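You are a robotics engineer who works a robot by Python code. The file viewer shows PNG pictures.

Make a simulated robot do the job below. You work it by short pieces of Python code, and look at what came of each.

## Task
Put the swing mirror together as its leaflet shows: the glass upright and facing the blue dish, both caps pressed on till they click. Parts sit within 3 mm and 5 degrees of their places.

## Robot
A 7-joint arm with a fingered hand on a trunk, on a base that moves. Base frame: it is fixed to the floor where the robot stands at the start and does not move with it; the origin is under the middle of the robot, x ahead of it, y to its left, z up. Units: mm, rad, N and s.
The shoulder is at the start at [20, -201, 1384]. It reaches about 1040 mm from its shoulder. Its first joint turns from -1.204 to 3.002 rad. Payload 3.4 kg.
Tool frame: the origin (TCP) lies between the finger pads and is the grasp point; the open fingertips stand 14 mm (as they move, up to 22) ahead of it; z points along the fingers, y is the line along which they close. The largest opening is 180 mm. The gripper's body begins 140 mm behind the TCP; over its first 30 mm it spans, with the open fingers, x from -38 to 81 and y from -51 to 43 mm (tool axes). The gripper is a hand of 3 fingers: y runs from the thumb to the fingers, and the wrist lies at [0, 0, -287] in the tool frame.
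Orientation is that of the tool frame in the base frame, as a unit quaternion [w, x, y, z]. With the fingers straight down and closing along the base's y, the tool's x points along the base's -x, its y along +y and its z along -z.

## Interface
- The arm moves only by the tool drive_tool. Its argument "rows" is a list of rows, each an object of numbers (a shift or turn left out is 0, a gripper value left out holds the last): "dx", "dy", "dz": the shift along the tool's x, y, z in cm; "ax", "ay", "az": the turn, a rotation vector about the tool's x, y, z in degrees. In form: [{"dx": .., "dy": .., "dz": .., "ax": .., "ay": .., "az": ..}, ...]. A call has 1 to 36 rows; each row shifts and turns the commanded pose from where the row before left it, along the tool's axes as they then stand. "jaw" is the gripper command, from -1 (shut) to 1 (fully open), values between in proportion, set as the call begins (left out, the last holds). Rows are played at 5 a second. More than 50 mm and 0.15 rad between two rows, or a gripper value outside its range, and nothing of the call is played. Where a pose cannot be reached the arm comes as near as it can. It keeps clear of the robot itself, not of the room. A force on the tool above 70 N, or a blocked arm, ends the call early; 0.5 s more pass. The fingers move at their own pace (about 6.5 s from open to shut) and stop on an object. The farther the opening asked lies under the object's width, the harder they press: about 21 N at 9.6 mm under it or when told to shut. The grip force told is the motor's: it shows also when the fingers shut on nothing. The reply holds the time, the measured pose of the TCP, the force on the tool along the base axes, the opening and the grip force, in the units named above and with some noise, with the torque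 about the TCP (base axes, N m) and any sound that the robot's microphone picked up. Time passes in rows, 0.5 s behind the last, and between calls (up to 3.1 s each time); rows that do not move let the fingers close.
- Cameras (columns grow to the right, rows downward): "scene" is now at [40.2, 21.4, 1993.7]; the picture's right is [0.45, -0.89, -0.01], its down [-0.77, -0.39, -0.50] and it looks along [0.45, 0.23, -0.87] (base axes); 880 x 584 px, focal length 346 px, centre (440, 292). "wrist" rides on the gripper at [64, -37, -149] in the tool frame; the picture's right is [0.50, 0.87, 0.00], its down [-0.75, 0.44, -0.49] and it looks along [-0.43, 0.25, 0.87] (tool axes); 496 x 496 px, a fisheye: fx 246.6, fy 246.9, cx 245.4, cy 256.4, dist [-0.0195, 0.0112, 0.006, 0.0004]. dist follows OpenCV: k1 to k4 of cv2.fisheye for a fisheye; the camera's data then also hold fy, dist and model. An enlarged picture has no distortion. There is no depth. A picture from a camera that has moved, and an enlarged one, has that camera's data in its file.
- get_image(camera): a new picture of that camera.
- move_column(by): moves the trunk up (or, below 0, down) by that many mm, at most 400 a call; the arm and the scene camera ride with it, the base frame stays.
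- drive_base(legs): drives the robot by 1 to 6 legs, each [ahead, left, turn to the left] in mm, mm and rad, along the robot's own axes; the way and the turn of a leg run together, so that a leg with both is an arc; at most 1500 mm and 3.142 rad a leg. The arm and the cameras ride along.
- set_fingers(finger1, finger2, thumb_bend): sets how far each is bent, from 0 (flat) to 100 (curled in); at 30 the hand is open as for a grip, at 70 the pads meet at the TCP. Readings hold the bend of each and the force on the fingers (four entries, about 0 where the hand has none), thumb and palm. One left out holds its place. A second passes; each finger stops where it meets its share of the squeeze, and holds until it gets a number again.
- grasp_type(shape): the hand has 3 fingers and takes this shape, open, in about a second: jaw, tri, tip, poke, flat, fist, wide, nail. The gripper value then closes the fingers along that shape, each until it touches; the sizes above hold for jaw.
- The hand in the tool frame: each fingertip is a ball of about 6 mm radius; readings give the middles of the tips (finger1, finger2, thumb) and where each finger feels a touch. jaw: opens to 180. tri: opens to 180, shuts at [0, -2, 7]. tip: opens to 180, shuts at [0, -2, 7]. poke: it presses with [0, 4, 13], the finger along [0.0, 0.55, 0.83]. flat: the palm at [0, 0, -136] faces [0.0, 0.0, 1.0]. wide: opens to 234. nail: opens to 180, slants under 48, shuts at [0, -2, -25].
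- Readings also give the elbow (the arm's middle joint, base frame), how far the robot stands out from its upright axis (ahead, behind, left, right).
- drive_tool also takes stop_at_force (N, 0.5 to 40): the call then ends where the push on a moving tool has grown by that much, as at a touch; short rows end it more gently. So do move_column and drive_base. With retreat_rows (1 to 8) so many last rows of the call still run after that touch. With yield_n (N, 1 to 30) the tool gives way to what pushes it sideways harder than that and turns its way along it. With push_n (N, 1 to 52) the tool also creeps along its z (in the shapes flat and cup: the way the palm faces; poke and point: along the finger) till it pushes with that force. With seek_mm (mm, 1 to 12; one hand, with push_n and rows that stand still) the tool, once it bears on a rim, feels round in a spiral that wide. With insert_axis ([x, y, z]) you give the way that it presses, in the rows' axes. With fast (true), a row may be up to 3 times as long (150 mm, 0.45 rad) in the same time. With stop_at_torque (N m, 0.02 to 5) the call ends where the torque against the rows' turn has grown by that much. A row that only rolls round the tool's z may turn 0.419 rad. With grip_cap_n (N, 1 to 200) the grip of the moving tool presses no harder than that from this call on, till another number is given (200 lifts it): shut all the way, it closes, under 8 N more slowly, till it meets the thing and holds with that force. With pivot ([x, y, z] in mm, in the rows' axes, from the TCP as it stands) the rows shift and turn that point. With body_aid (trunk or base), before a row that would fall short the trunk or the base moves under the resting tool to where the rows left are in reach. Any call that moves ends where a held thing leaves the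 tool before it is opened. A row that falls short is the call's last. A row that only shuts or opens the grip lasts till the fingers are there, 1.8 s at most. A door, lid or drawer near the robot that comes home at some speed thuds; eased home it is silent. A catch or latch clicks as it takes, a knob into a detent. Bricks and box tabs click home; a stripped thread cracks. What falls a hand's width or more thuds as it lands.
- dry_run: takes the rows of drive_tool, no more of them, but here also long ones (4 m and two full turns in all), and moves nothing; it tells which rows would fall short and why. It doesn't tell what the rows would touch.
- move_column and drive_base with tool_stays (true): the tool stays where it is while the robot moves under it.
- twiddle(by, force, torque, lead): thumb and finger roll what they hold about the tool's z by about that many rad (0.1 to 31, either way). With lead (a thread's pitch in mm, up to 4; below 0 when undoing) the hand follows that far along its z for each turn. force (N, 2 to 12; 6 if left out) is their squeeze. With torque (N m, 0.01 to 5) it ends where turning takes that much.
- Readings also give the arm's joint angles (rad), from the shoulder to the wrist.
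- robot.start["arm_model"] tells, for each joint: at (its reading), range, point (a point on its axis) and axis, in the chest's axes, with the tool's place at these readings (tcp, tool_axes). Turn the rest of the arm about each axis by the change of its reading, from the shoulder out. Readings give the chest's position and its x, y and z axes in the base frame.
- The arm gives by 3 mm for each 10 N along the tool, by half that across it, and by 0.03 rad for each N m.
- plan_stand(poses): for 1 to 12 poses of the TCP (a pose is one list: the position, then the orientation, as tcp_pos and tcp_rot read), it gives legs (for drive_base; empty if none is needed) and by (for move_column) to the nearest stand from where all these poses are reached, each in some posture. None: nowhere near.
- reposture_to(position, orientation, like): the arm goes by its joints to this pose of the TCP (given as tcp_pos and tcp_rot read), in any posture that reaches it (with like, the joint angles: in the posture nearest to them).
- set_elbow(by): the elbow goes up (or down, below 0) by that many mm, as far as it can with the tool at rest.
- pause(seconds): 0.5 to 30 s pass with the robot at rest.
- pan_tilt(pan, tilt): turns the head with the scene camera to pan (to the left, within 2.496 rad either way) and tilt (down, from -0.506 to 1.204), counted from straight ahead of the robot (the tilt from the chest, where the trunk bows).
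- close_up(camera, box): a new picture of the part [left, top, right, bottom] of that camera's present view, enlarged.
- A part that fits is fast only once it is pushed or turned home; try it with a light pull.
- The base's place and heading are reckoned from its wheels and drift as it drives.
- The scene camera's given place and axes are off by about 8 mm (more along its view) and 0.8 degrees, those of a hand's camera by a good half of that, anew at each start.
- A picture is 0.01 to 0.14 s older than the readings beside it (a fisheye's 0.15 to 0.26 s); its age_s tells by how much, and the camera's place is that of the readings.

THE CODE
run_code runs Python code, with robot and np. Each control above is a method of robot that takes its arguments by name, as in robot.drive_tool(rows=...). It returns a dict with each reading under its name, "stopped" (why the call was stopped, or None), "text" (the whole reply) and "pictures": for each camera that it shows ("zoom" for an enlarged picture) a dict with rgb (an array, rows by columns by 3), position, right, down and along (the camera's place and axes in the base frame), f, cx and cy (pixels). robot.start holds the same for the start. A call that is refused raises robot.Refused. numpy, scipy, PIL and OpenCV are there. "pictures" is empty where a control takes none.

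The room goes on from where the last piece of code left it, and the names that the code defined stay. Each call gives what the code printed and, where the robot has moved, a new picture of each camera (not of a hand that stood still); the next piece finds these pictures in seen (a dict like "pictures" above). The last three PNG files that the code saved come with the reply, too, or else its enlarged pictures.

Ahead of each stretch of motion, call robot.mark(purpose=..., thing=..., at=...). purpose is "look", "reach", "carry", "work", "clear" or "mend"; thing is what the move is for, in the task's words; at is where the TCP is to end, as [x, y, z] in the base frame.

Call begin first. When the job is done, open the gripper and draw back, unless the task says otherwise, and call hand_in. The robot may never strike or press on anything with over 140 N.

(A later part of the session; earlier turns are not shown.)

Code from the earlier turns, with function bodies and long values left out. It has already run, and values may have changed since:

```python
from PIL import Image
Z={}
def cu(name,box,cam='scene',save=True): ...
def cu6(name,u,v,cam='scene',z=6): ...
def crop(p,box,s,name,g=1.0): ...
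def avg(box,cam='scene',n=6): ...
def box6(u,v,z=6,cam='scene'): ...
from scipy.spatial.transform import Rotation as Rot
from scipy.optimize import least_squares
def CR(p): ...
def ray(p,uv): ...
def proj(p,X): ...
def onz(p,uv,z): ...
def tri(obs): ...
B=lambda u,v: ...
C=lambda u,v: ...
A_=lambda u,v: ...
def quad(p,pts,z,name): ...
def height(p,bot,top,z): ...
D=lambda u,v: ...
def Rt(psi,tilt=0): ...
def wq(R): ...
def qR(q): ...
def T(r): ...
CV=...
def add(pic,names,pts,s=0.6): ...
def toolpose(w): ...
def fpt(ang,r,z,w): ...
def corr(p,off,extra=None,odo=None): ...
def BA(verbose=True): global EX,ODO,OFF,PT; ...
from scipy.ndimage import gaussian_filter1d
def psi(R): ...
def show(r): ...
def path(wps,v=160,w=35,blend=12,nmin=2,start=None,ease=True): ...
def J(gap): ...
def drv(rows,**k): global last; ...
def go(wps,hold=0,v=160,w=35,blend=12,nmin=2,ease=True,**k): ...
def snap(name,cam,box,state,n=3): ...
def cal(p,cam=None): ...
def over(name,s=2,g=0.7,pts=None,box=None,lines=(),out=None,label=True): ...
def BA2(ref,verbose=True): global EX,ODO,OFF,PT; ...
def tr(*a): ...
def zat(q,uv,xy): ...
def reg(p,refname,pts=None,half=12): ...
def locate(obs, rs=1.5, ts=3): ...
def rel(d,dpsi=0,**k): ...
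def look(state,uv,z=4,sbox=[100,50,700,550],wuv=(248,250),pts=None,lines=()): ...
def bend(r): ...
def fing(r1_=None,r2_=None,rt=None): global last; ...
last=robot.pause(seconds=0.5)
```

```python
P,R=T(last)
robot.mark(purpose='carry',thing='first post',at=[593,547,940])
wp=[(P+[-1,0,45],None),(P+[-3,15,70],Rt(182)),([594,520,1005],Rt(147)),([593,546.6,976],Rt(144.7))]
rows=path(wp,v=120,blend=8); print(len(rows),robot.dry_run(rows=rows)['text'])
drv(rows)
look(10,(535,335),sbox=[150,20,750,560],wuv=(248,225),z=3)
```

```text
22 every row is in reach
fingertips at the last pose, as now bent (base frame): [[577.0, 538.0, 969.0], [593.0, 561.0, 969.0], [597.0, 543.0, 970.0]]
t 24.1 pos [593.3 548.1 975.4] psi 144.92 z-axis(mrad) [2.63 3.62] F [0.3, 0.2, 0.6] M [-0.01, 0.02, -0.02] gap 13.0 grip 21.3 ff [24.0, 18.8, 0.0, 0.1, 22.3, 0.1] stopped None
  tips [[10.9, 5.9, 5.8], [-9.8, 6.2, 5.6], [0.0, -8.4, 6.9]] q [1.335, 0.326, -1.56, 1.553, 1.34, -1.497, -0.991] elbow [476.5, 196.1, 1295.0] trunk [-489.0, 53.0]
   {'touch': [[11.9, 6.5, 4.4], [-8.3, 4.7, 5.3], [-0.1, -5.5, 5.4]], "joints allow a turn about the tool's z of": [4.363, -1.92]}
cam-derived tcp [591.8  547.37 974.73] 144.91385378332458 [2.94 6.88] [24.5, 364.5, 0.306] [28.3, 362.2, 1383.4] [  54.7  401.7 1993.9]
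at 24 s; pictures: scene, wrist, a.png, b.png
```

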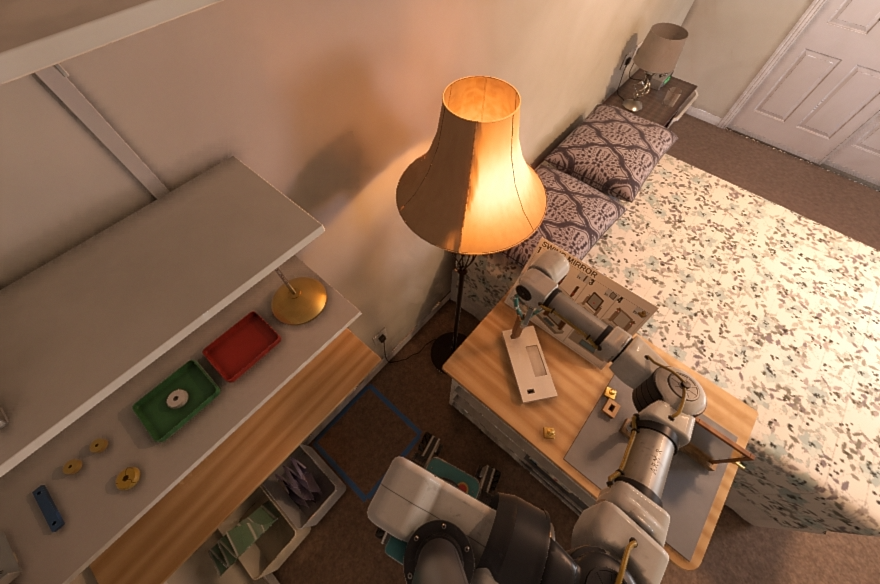

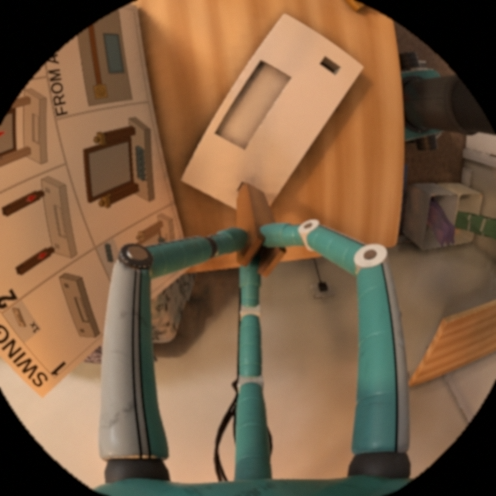

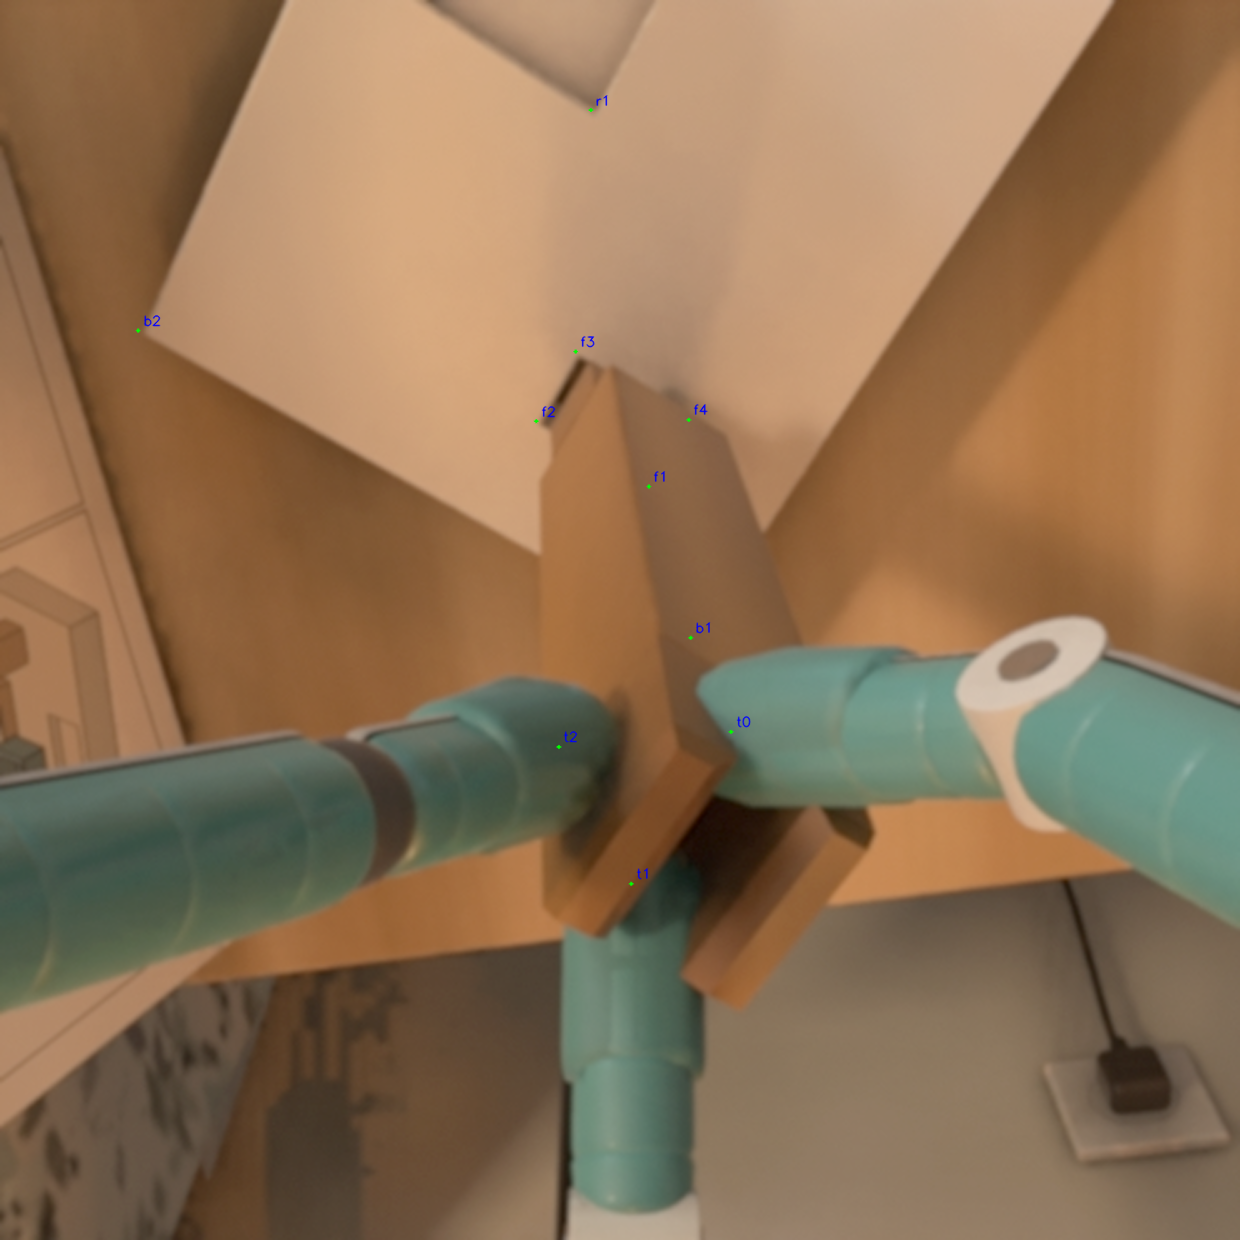

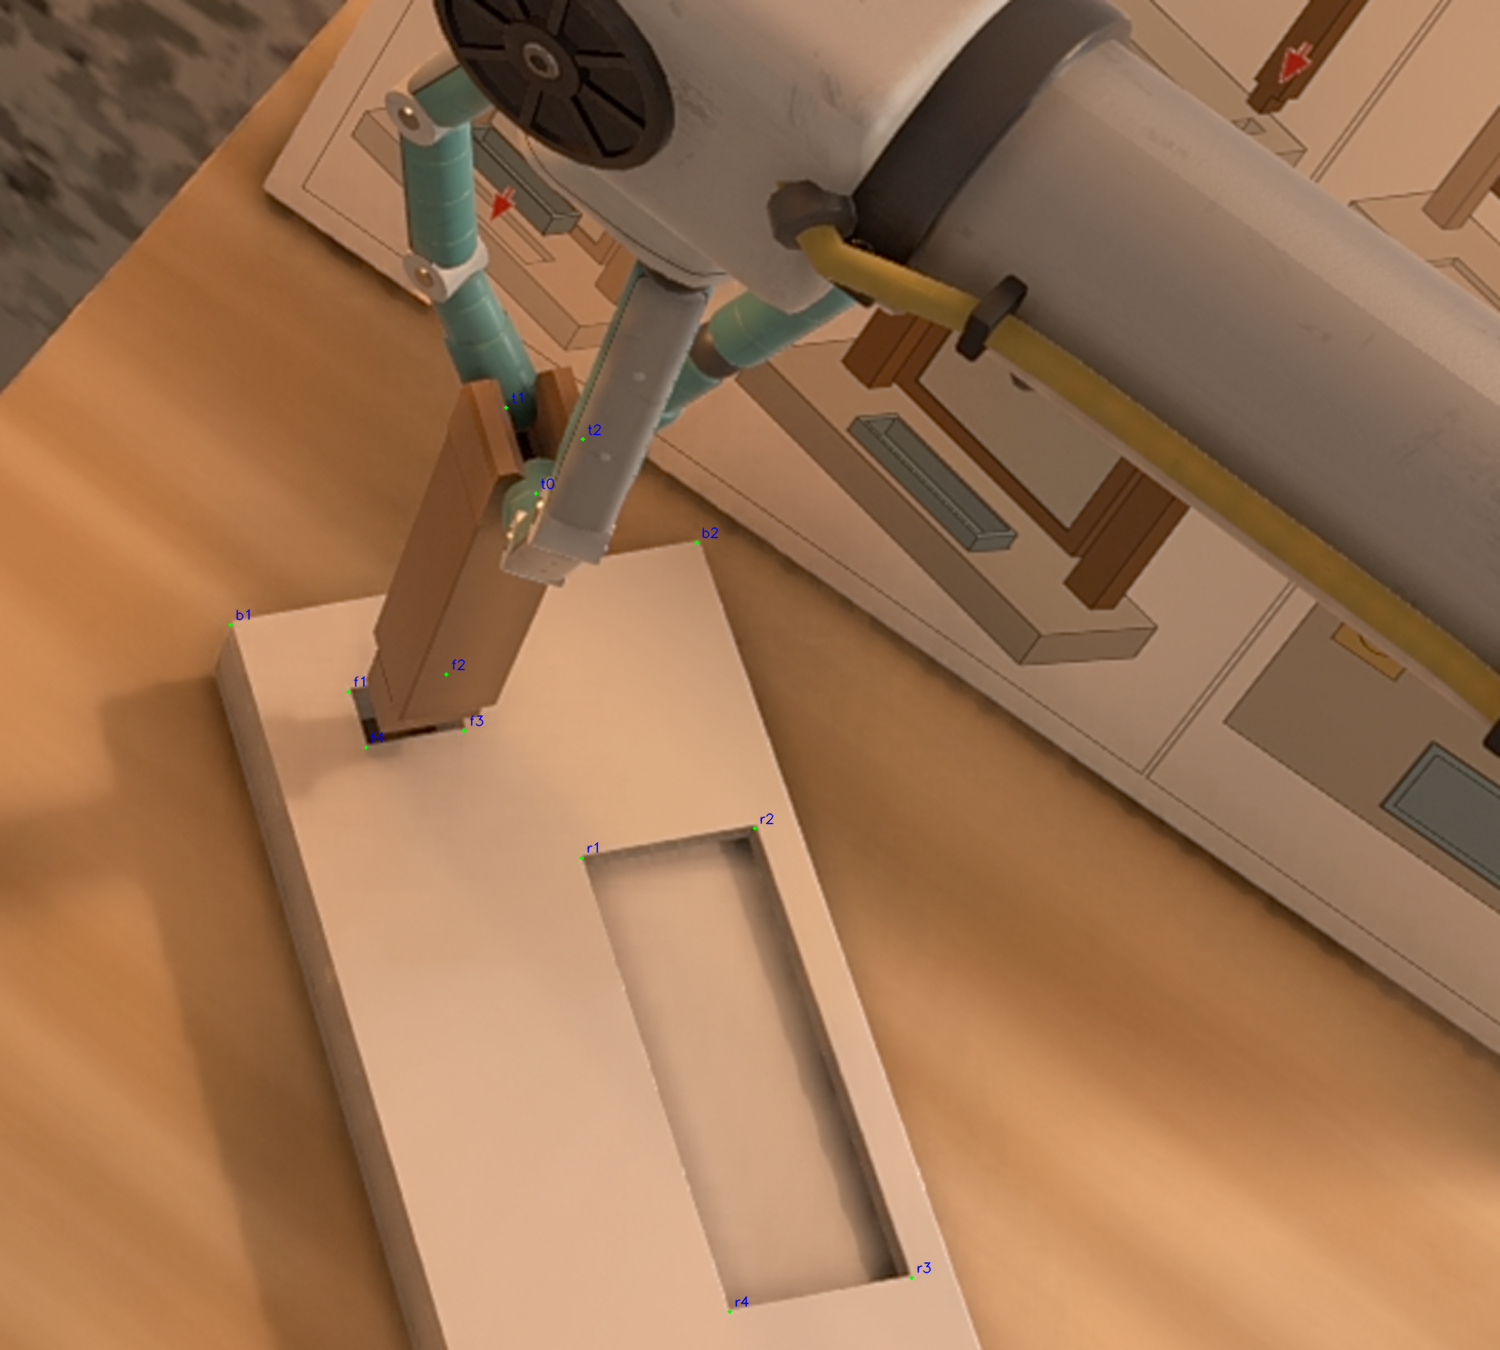

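```python
from scipy.ndimage import map_coordinates, gaussian_filter, binary_dilation
def prep(p):
    if '_g' not in p:
        im=p['rgb'].astype(float); p['_g']=np.dstack([gaussian_filter(np.log(im[...,k]+8),0.8) for k in range(3)])
        p['_m']=binary_dilation(im[...,1]>im[...,0]*1.0,iterations=5)
    return p
def edgepts(p,q,seg,rad,mask=True,thr=0.012):
    a,b=proj(q,seg); L=np.linalg.norm(b-a)
    if L<6 or ((np.array(seg)-q['position'])@q['along']).min()<10: return []
    n=np.array([-(b-a)[1],(b-a)[0]])/L; t=(b-a)/L; out=[]; H,W=p['rgb'].shape[:2]; s=np.arange(-rad,rad+.01,0.25)
    for f in np.linspace(3/L,1-3/L,int(np.clip(L/5,2,25))):
        c=a+f*(b-a)
        if not(rad+2<c[0]<W-rad-2 and rad+2<c[1]<H-rad-2): continue
        if mask and p['_m'][int(c[1]),int(c[0])]: continue
        v=0
        for o in(-1.5,0,1.5):
            xy=c+o*t+s[:,None]*n-0.5; v=v+np.array([map_coordinates(p['_g'][...,k],[xy[:,1],xy[:,0]],order=1) for k in range(3)])/3
        g=gaussian_filter1d(np.linalg.norm(np.gradient(v,0.25,axis=1),axis=0),2); i=np.argmax(g*np.exp(-s**2/(2*(rad*.9)**2)))
        while 0<i<len(s)-1 and max(g[i-1],g[i+1])>g[i]: i+=1 if g[i+1]>g[i-1] else -1
        if g[i]>thr and 0<i<len(s)-1: out.append(c+s[i]*n)
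    return out
def ldist(q,seg,pts):
    a,b=proj(q,seg); t=(b-a)/np.linalg.norm(b-a); d=np.array(pts)-a; return d[:,0]*t[1]-d[:,1]*t[0]
def efit(model,x0,sig,rads=(8,5,3,2),mask=True):
    # model(x) -> list of (picture, camera, segments)
    x=np.array(x0,float); x0=x.copy()
    for rad in rads:
        E=[[edgepts(prep(p),q,s,rad,mask) for s in segs] for p,q,segs in model(x)]
        def res(x):
            o=[ldist(q,s,e) for (p,q,segs),Ep in zip(model(x),E) for s,e in zip(segs,Ep) if e]
            return np.r_[np.concatenate(o),0.5*(x-x0)/sig]
        s=least_squares(res,x,loss='cauchy',f_scale=max(0.7,rad/4)); x=s.x
    f=s.fun[:-len(x)]; print('  n',len(f),'median px %.2f'%np.median(np.abs(f)),'inl %.2f'%np.mean(np.abs(f)<1),'sd',np.sqrt(np.diag(np.linalg.pinv(s.jac.T@s.jac)))*.7)
    return x
def rect(cu_,cv_,a,b,z=0):
    c=[np.array([cu_+i*a,cv_+j*b,z],float) for i,j in[(1,1),(1,-1),(-1,-1),(-1,1)]]; return [np.array([c[i],c[(i+1)%4]]) for i in range(4)]
def Rz(a): return Rot.from_rotvec([0,0,np.radians(a)])
F_=np.mean([PT['f%d'%i] for i in(1,2,3,4)],0); N_=np.mean([PT['n%d'%i] for i in(1,2,3,4)],0)
BO=(F_+N_)/2; BA_=np.degrees(np.arctan2(*(F_-N_)[1::-1])); BR=Rz(BA_); HU=np.linalg.norm(F_-N_)/2
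print(BO,BA_,HU,[BR.inv().apply(np.mean([PT[g+str(i)] for i in(1,2,3,4)],0)-BO) for g in 'br'])
def basesegs(d): return [BO+BR.apply(s) for s in rect(0,d[0],d[1],d[2])+rect(0,d[3],d[4],d[5])+rect(d[6],0,d[7],d[8])+rect(-d[6],0,d[7],d[8])]
BD=np.array([-23.8,129.5,59.5,-51.9,55.6,21.7,HU,7.35,12.4])
snap('wB','w',[170,15,370,215],10)
m=lambda x:[(Z[n],corr(Z[n],OFF[c],x[6*i:6*i+6]),basesegs(x[18:])) for n,c,i in[('base1','s',0),('s','s',1),('wB','w',2),('w','w',2)]]
x=efit(m,np.r_[np.zeros(18),BD],np.r_[[1,1,1,3,3,1]*3,[.3]*6,.05,.3,.3]); print(x); BD=x[18:]
def regb(names,rads=(12,6,3,2),sel=None):
    segs=basesegs(BD); segs=[segs[i] for i in sel] if sel else segs
    x=efit(lambda x:[(Z[n],corr(Z[n],OFF[Z[n]['cam']],x),segs) for n in names],np.zeros(6),np.array([1,1,1,3,3,1.5]),rads)
    for n in names: Z[n]['q']=corr(Z[n],OFF[Z[n]['cam']],x)
    print('reg',names,x); return x
def cal(p,cam=None): return p['q'] if 'q' in p else corr(p,OFF[cam or p['cam']])
regb(['s']); regb(['w','wB'])
over('s',6,box=[270,150,410,330],g=0.6,out='b'); over('wB',2.5,lines=basesegs(BD),out='a');
```

```text
[535.09 468.07 813.59] 54.772705534150106 99.734003959572 [array([ -0.06, -23.78,   0.01]), array([ -0.06, -51.89,  -0.01])]
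  n 633 median px 0.22 inl 0.97 sd [1.82 1.12 0.71 1.36 2.35 1.02 2.26 1.14 1.1  1.46 3.04 1.07 2.29 1.27 0.76 0.42 0.77 0.27 0.09 0.1  0.06 0.1  0.07 0.05 0.06 0.06 0.08]
[ -1.01  -0.16   2.68  -0.44  -0.98   0.18  -1.26   0.02   2.89  -0.31  -0.21  -0.1   -7.22  -0.13   1.99   0.54   1.19   1.52 -23.9  129.67  59.92
 -51.8   55.61  21.66  99.72   7.25  12.17]
  n 154 median px 0.23 inl 0.97 sd [2.2  1.18 1.08 1.36 2.98 1.09]
reg ['s'] [-1.34 -0.08  2.73 -0.45 -0.04 -0.1 ]
  n 253 median px 0.26 inl 0.95 sd [2.14 1.27 0.75 0.41 0.72 0.16]
reg ['w', 'wB'] [-7.22 -0.16  2.03  0.54  1.19  1.55]
at 24 s; pictures: b.png, a.png
```

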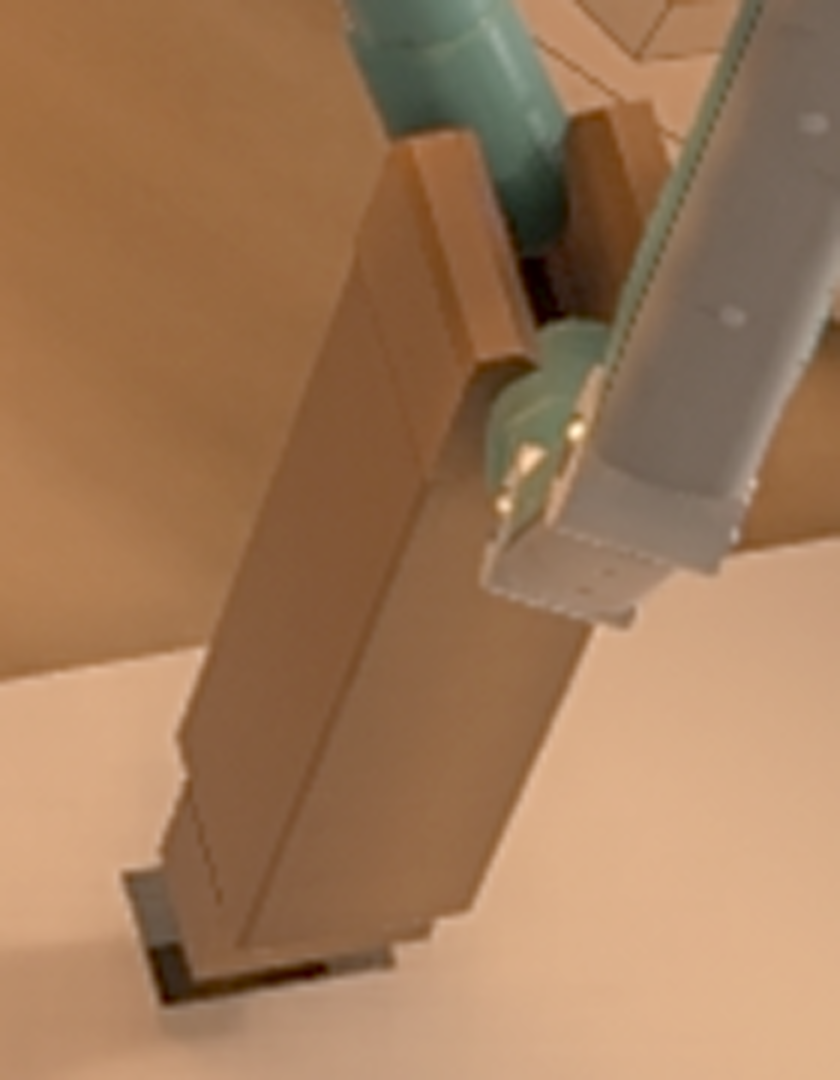

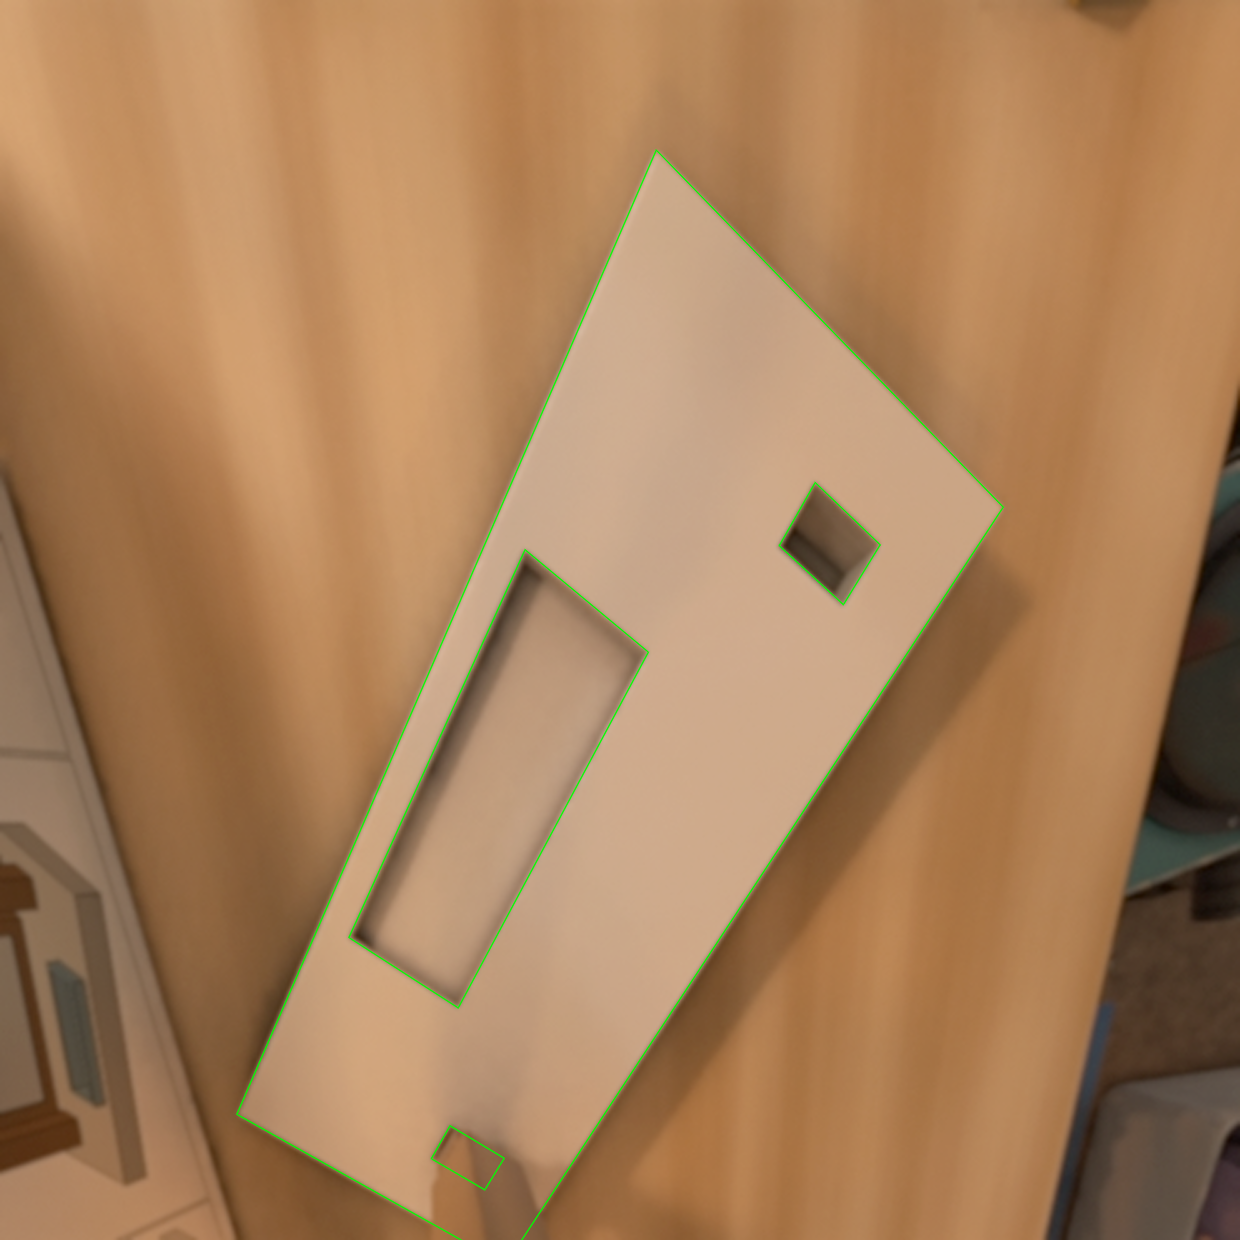

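```python
last=robot.pause(seconds=1.0); show(last)
snap('w','w',box6(255,225,4,'wrist'),11); snap('wB','w',[170,15,370,215],11); snap('s','s',box6(535,352),11)
P,R=toolpose(Z['w']); print(P,psi(R),R.apply([0,0,1000]))
regb(['s']); xw=regb(['w','wB'])
def vis(edges,cam,P,R):
    c=R.inv().apply(cam['position']-P); out=[]
    for a,b,ns in edges:
        m=(np.array(a)+b)/2
        if any(np.dot(c-m,n)>0.05*np.linalg.norm(c-m) for n in ns): out.append(P+R.apply(np.array([a,b],float)))
    return out
def postedges(d,tenon=True):
    a,b,H,at,bt,si=d; E=[]
    for i in(1,-1):
        for j in(1,-1):
            E.append(((i*a,j*b,2),(i*a,j*b,H-26),[(i,0,0),(0,j,0)]))
        E.append(((i*a,-b+1,0),(i*a,b-1,0),[(i,0,0)]))
        E.append(((-at+1,i*bt,H),(at-1,i*bt,H),[(0,0,1)]))
        E.append(((-at+1,i*si,H),(at-1,i*si,H),[(0,0,1)]))
        for j in(1,-1): E.append(((j*at,i*si,H),(j*at,i*bt,H),[(0,0,1)]))
    return E
PD=np.array([11.7,11.7,138.5,11.3,11.05,6.5])
pose=lambda x,a:(x[:3],Rot.from_rotvec(np.radians([x[3],x[4],0]))*Rz(a+x[5]))
# post dimensions from the standing post 2
def m(x):
    P,R=pose(x,93.2); return [(Z[n],cal(Z[n]),vis(postedges(x[6:]),cal(Z[n]),P,R)) for n in('h2','wp2')]
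x=efit(m,np.r_[609.46,88.18,813,0,0,0,PD],np.r_[1,1,1,.2,.2,1,.3,.3,1,.3,.3,.5],(4,3,2,2)); print(x); PD=x[6:]; X2=x[:6]
Image.fromarray(np.hstack([over('wp2',4,box=[240,80,470,280],lines=m(x)[1][2]),over('h2',4,box=[250,330,480,530],lines=m(x)[0][2])])).save('c.png')
over('w',2.5,out='a'); over('s',6,box=[270,48,410,228],g=0.6,out='b');
```

```text
t 25.1 pos [593.4 547.9 975.4] psi 144.92 z-axis(mrad) [2.63 3.62] F [1.0, 0.8, 0.1] M [0.01, -0.02, 0.03] gap 13.0 grip 20.6 ff [26.7, 20.5, 0.0, 0.0, 25.0, 0.1] stopped None
  tips [[10.9, 5.9, 5.8], [-8.6, 5.5, 5.9], [0.0, -8.4, 6.9]] q [1.335, 0.328, -1.56, 1.555, 1.339, -1.497, -0.991] elbow [479.1, 197.9, 1297.3] trunk [-489.0, 53.0]
   {'mean force': [0.11, -0.14, -0.68], 'touch': [[12.2, 5.0, 5.1], [-9.7, 3.5, 4.6], [0.0, -4.6, 5.9]]}
[591.93 547.21 974.75] 144.91109369001109 [   3.14    7.16 -999.97]
  n 204 median px 0.03 inl 0.98 sd [1.6  1.16 0.73 1.3  2.08 0.98]
reg ['s'] [-0.95 -0.03  2.73 -0.66 -0.53  0.49]
  n 228 median px 0.27 inl 0.95 sd [2.49 1.9  0.7  0.62 0.86 0.16]
reg ['w', 'wB'] [-1.28 -0.9   2.45  0.16 -0.75  1.87]
  n 201 median px 0.23 inl 0.99 sd [0.17 0.1  0.56 0.05 0.07 0.21 0.06 0.11 0.57 0.07 0.04 0.04]
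[609.58  87.97 812.65  -0.    -0.12   0.15  11.83  11.28 139.15  11.25  11.     6.97]
at 25 s; pictures: scene, wrist, c.png, a.png, b.png
```

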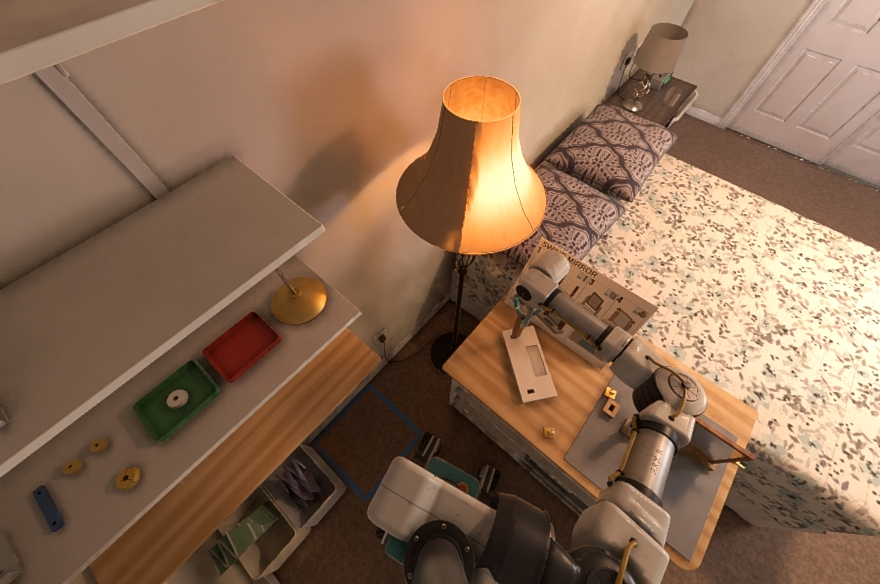

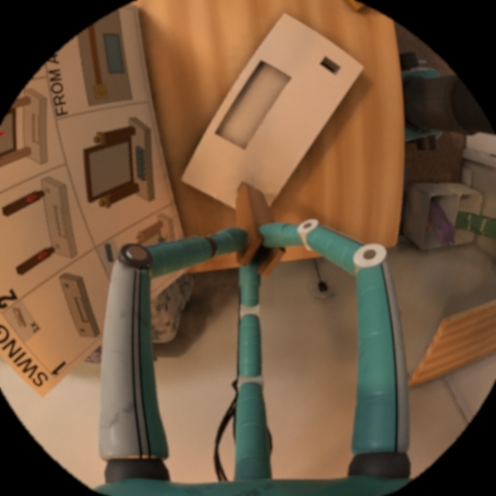

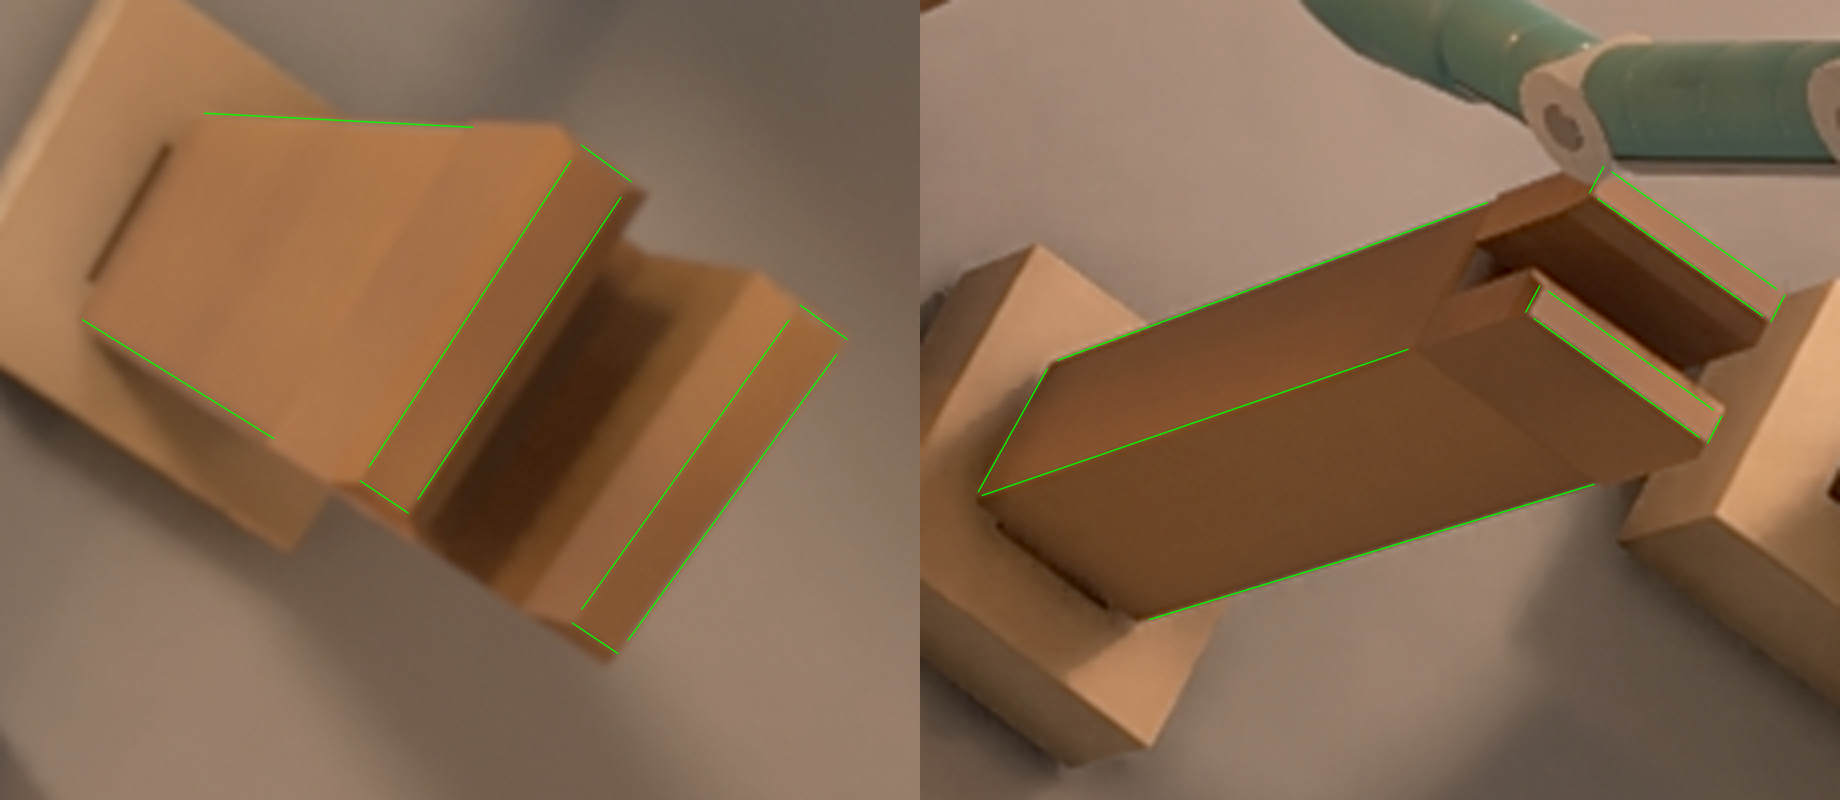

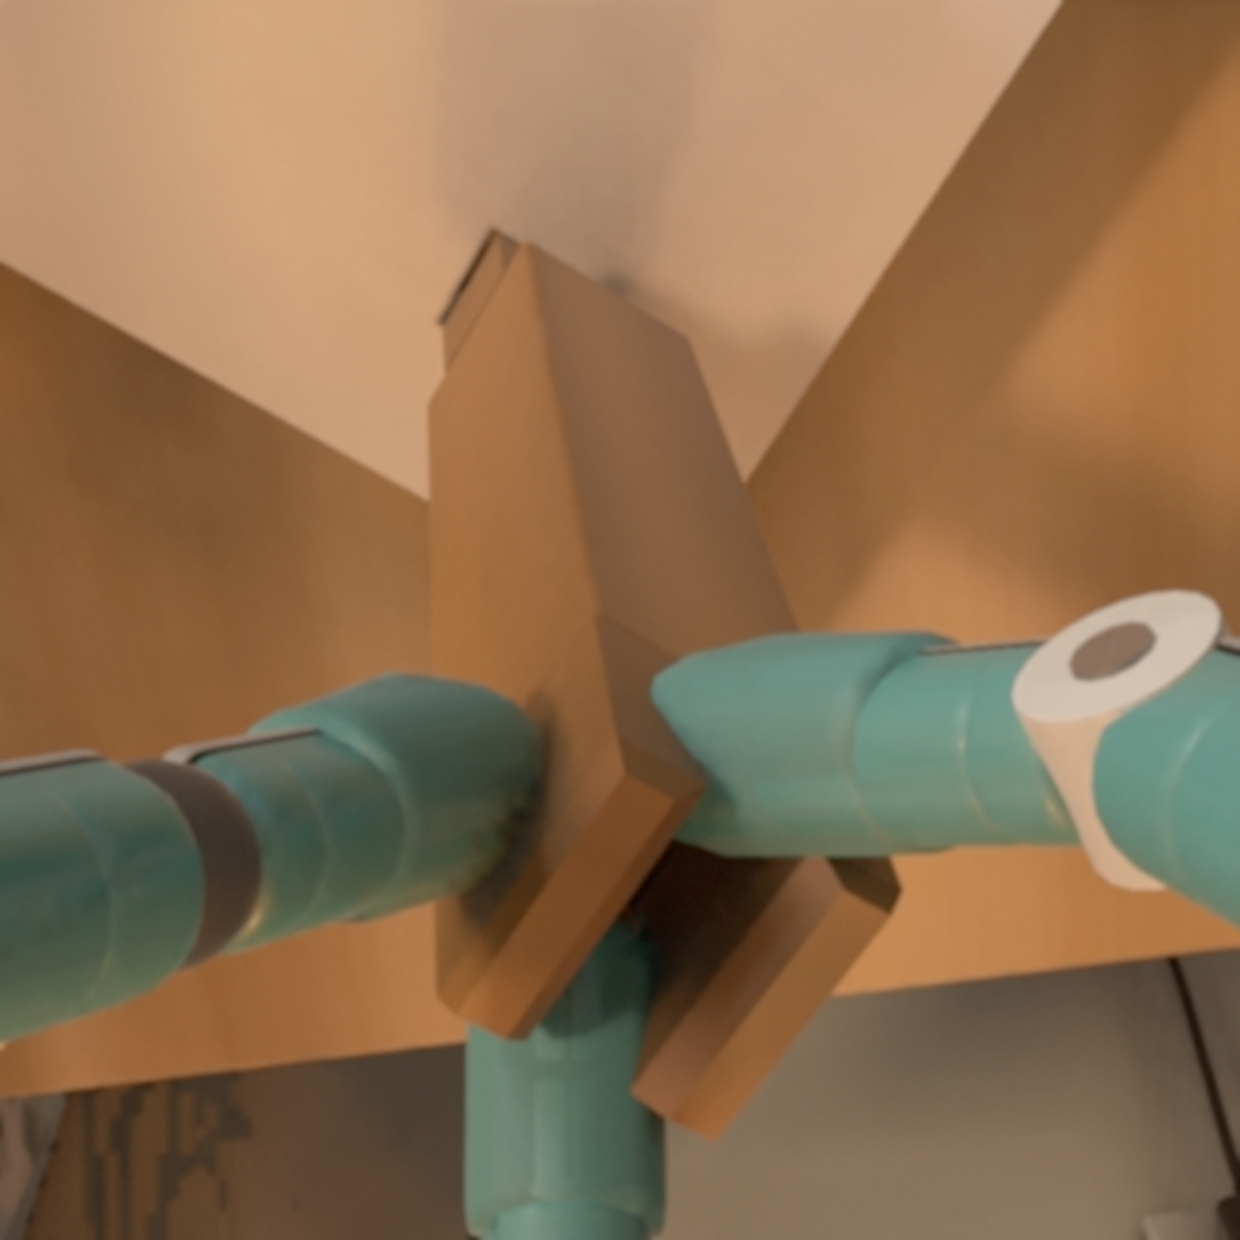

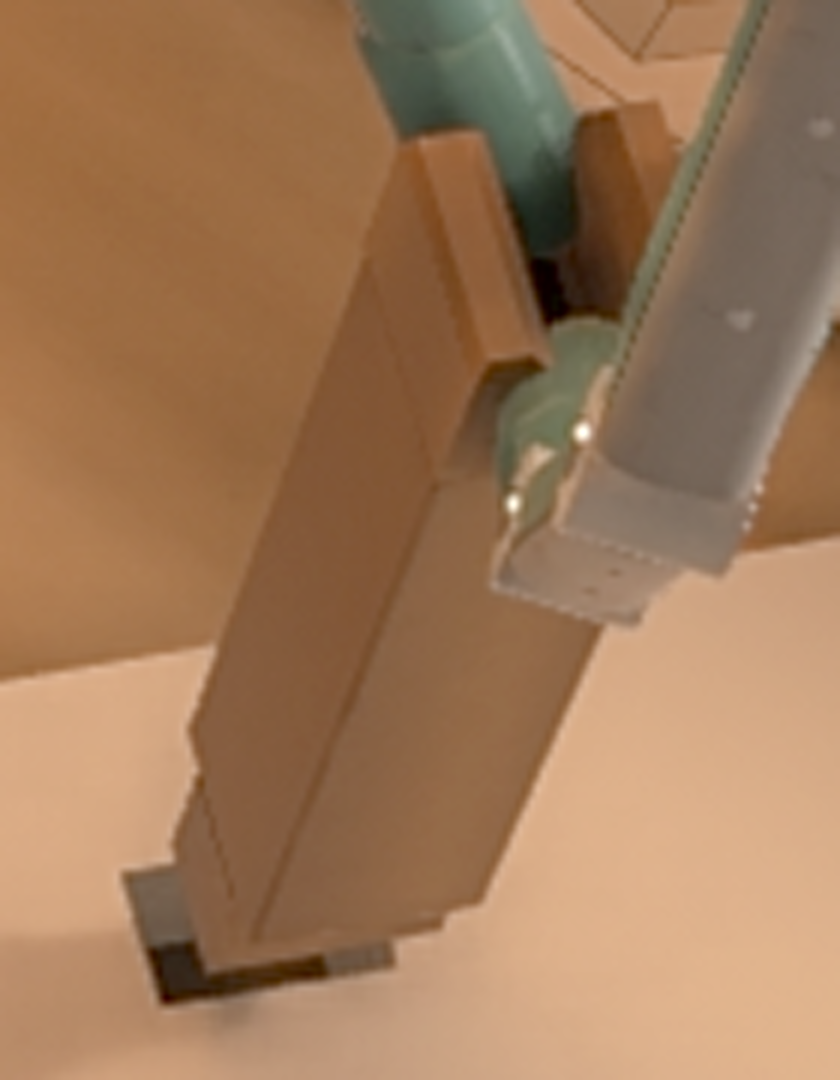

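```python
PD[:2]=11.55; PD[2]=139
def pfit(obs,x0,a):
    def res(x):
        P,R=pose(x,a); return np.r_[np.concatenate([proj(cal(Z[n]),P+R.apply(X))[0]-CV[n](*uv) for n,X,uv in obs]),(x-x0)/[10,10,10,3,3,5]]
    s=least_squares(res,x0); print('pfit',s.x,s.fun[:-6]); return s.x
H=139
x=pfit([('s',(-11.6,11.6,0),(255,940)),('w',(-11.6,11.6,0),(690,337)),('w',(-11.6,-11.6,0),(527,241)),('s',(11.6,11.6,0),(189,733)),('s',(11.25,11,H),(418,138)),('w',(11.25,11,H),(712,1140)),('s',(-11.25,11,H),(482,365)),('w',(-11.25,11,H),(893,913)),('w',(11.25,-11,H),(458,1017))],np.r_[F_+[0,0,35],0,0,0],BA_)
def fitpost(x0,names=('w','s'),a=None,rads=(4,3,2,2)):
    a=BA_ if a is None else a
    def m(x):
        P,R=pose(x,a); return [(Z[n],cal(Z[n]),vis(postedges(PD),cal(Z[n]),P,R)) for n in names]
    x=efit(m,x0,np.r_[3,3,3,2,2,3],rads); print('post',x); return x,[k[2] for k in m(x)]
x,L=fitpost(x)
P,R=pose(x,BA_); tip=P+R.apply([0,0,-22]); print('tenon tip - hole',tip-F_,BR.inv().apply(tip-F_))
Pt,Rt_=toolpose(Z['w']); Pt=Pt+xw[3:]; print('tcp',Pt,'post shoulder in tool',Rt_.inv().apply(P-Pt),'top',Rt_.inv().apply(P+R.apply([0,0,H])-Pt))
ten=[P+R.apply(s) for s in rect(0,0,7,12,-22)]
Image.fromarray(np.hstack([over('w',2.5,box=[130,50,400,482],lines=L[0]+ten),over('s',6,box=[270,48,410,228],lines=L[1]+ten)])).save('a.png')
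```

```text
pfit [590.74 546.71 847.39  -1.17  -2.53  -0.99] [-0.66  1.39 -0.46  0.7  -0.19 -0.64 -0.13 -0.21 -0.55  0.39  0.45  0.69  0.43  0.46  0.25 -0.12 -0.88 -0.21]
  n 230 median px 0.27 inl 0.96 sd [0.06 0.08 0.11 0.04 0.03 0.12]
post [590.77 546.5  847.82  -1.24  -2.48  -0.77]
tenon tip - hole [-0.89 -3.51 12.26] [-3.38 -1.3  12.26]
tcp [592.09 546.46 976.62] post shoulder in tool [  1.71   0.9  128.78] top [  1.65   7.76 -10.05]
at 25 s; pictures: a.png
```

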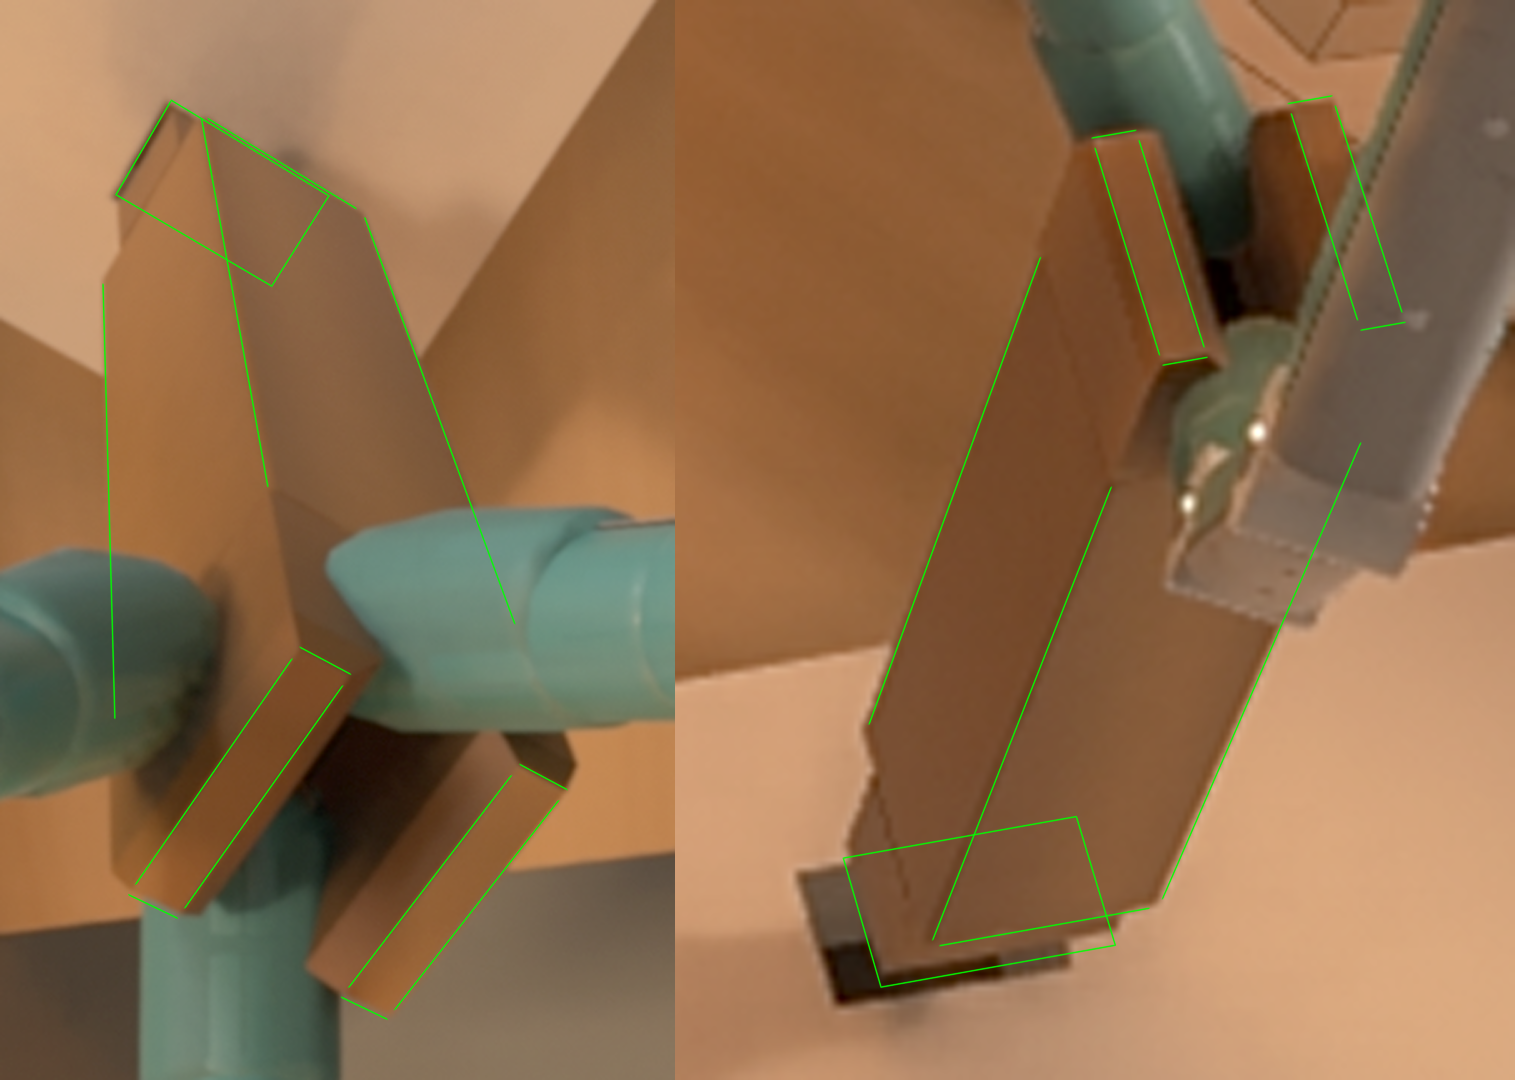

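```python
def objmove(Po,Ro,Pg,Rg,Ptcp):
    # tool pose (in readings' terms) that takes an object from (Po,Ro) to (Pg,Rg); Ptcp: the TCP in the pictures' frame
    dR=Rg*Ro.inv(); P,R=T(last); return P+(Pg+dR.apply(Ptcp-Po)-Ptcp),dR*R
def measpost(hole,x0,suv=(535,352),sbox=[270,48,410,228],wb=[170,15,370,215]):
    snap('w','w',box6(255,225,4,'wrist'),0,2); snap('wB','w',wb,0,2); snap('s','s',box6(*suv),0,2)
    regb(['s']); xw=regb(['w','wB']); x,L=fitpost(x0,rads=(10,6,4,2,2))
    P,R=pose(x,BA_); tip=P+R.apply([0,0,-19]); print('tenon tip - hole',tip-hole,'uv',BR.inv().apply(tip-hole))
    Pt,Rt_=toolpose(Z['w']); Pt=Pt+xw[3:]; print('tcp',Pt,'post shoulder in tool',Rt_.inv().apply(P-Pt),'top',Rt_.inv().apply(P+R.apply([0,0,H])-Pt))
    a=over('w',2.5,box=[130,50,400,482],lines=L[0]); b=over('s',1080/(sbox[3]-sbox[1]),box=sbox,lines=L[1])
    Image.fromarray(np.hstack([a,b])).save('a.png'); return P,R,Pt
go([objmove(P,R,F_+[0,0,23],BR,Pt)],v=30,w=6,hold=3)
P,R,Pt=measpost(F_,np.r_[F_+[0,0,23],0,0,0])
```

```text
t 27.2 pos [600.3 546.7 963.9] psi 145.94 z-axis(mrad) [-37.13  18.76] F [-0.3, -0.2, -0.5] M [0.01, 0.01, 0.0] gap 13.3 grip 14.6 ff [20.6, 17.5, 0.0, 0.0, 19.6, 0.1] stopped None
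  tips [[11.4, 5.0, 5.7], [-10.4, 4.7, 5.7], [-0.2, -9.5, 6.4]] q [1.319, 0.318, -1.546, 1.485, 1.372, -1.482, -1.072] elbow [475.3, 200.5, 1292.7] trunk [-489.0, 53.0]
   {'mean force': [0.14, 0.24, -0.41], 'touch': [[11.8, 5.7, 5.2], [-10.0, 3.0, 4.9], [-0.4, -6.2, 5.3]], "joints allow a turn about the tool's z of": [4.189, -1.92]}
  n 197 median px 0.24 inl 0.99 sd [1.4  1.18 0.71 1.31 1.83 0.98]
reg ['s'] [-0.68  0.05  2.8  -0.64 -0.82  0.62]
  n 229 median px 0.43 inl 0.93 sd [2.53 2.51 0.71 0.79 0.84 0.19]
reg ['w', 'wB'] [-3.8  -3.6   2.54 -3.15 -0.53  1.41]
Traceback (most recent call last):
  File "code29", line 12, in <module>
    P,R,Pt=measpost(F_,np.r_[F_+[0,0,23],0,0,0])
           ~~~~~~~~^^^^^^^^^^^^^^^^^^^^^^^^^^^^^
  File "code29", line 6, in measpost
    regb(['s']); xw=regb(['w','wB']); x,L=fitpost(x0,rads=(10,6,4,2,2))
                                          ~~~~~~~^^^^^^^^^^^^^^^^^^^^^^
  File "code28", line 12, in fitpost
    x=efit(m,x0,np.r_[3,3,3,2,2,3],rads); print('post',x); return x,[k[2] for k in m(x)]
  File "code26", line 32, in efit
    s=least_squares(res,x,loss='cauchy',f_scale=max(0.7,rad/4)); x=s.x
ValueError: could not broadcast input array from shape (152,) into shape (262,)
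at 27 s; pictures: scene, wrist, 205_zoom.png, 206_zoom.png, 207_zoom.png
```

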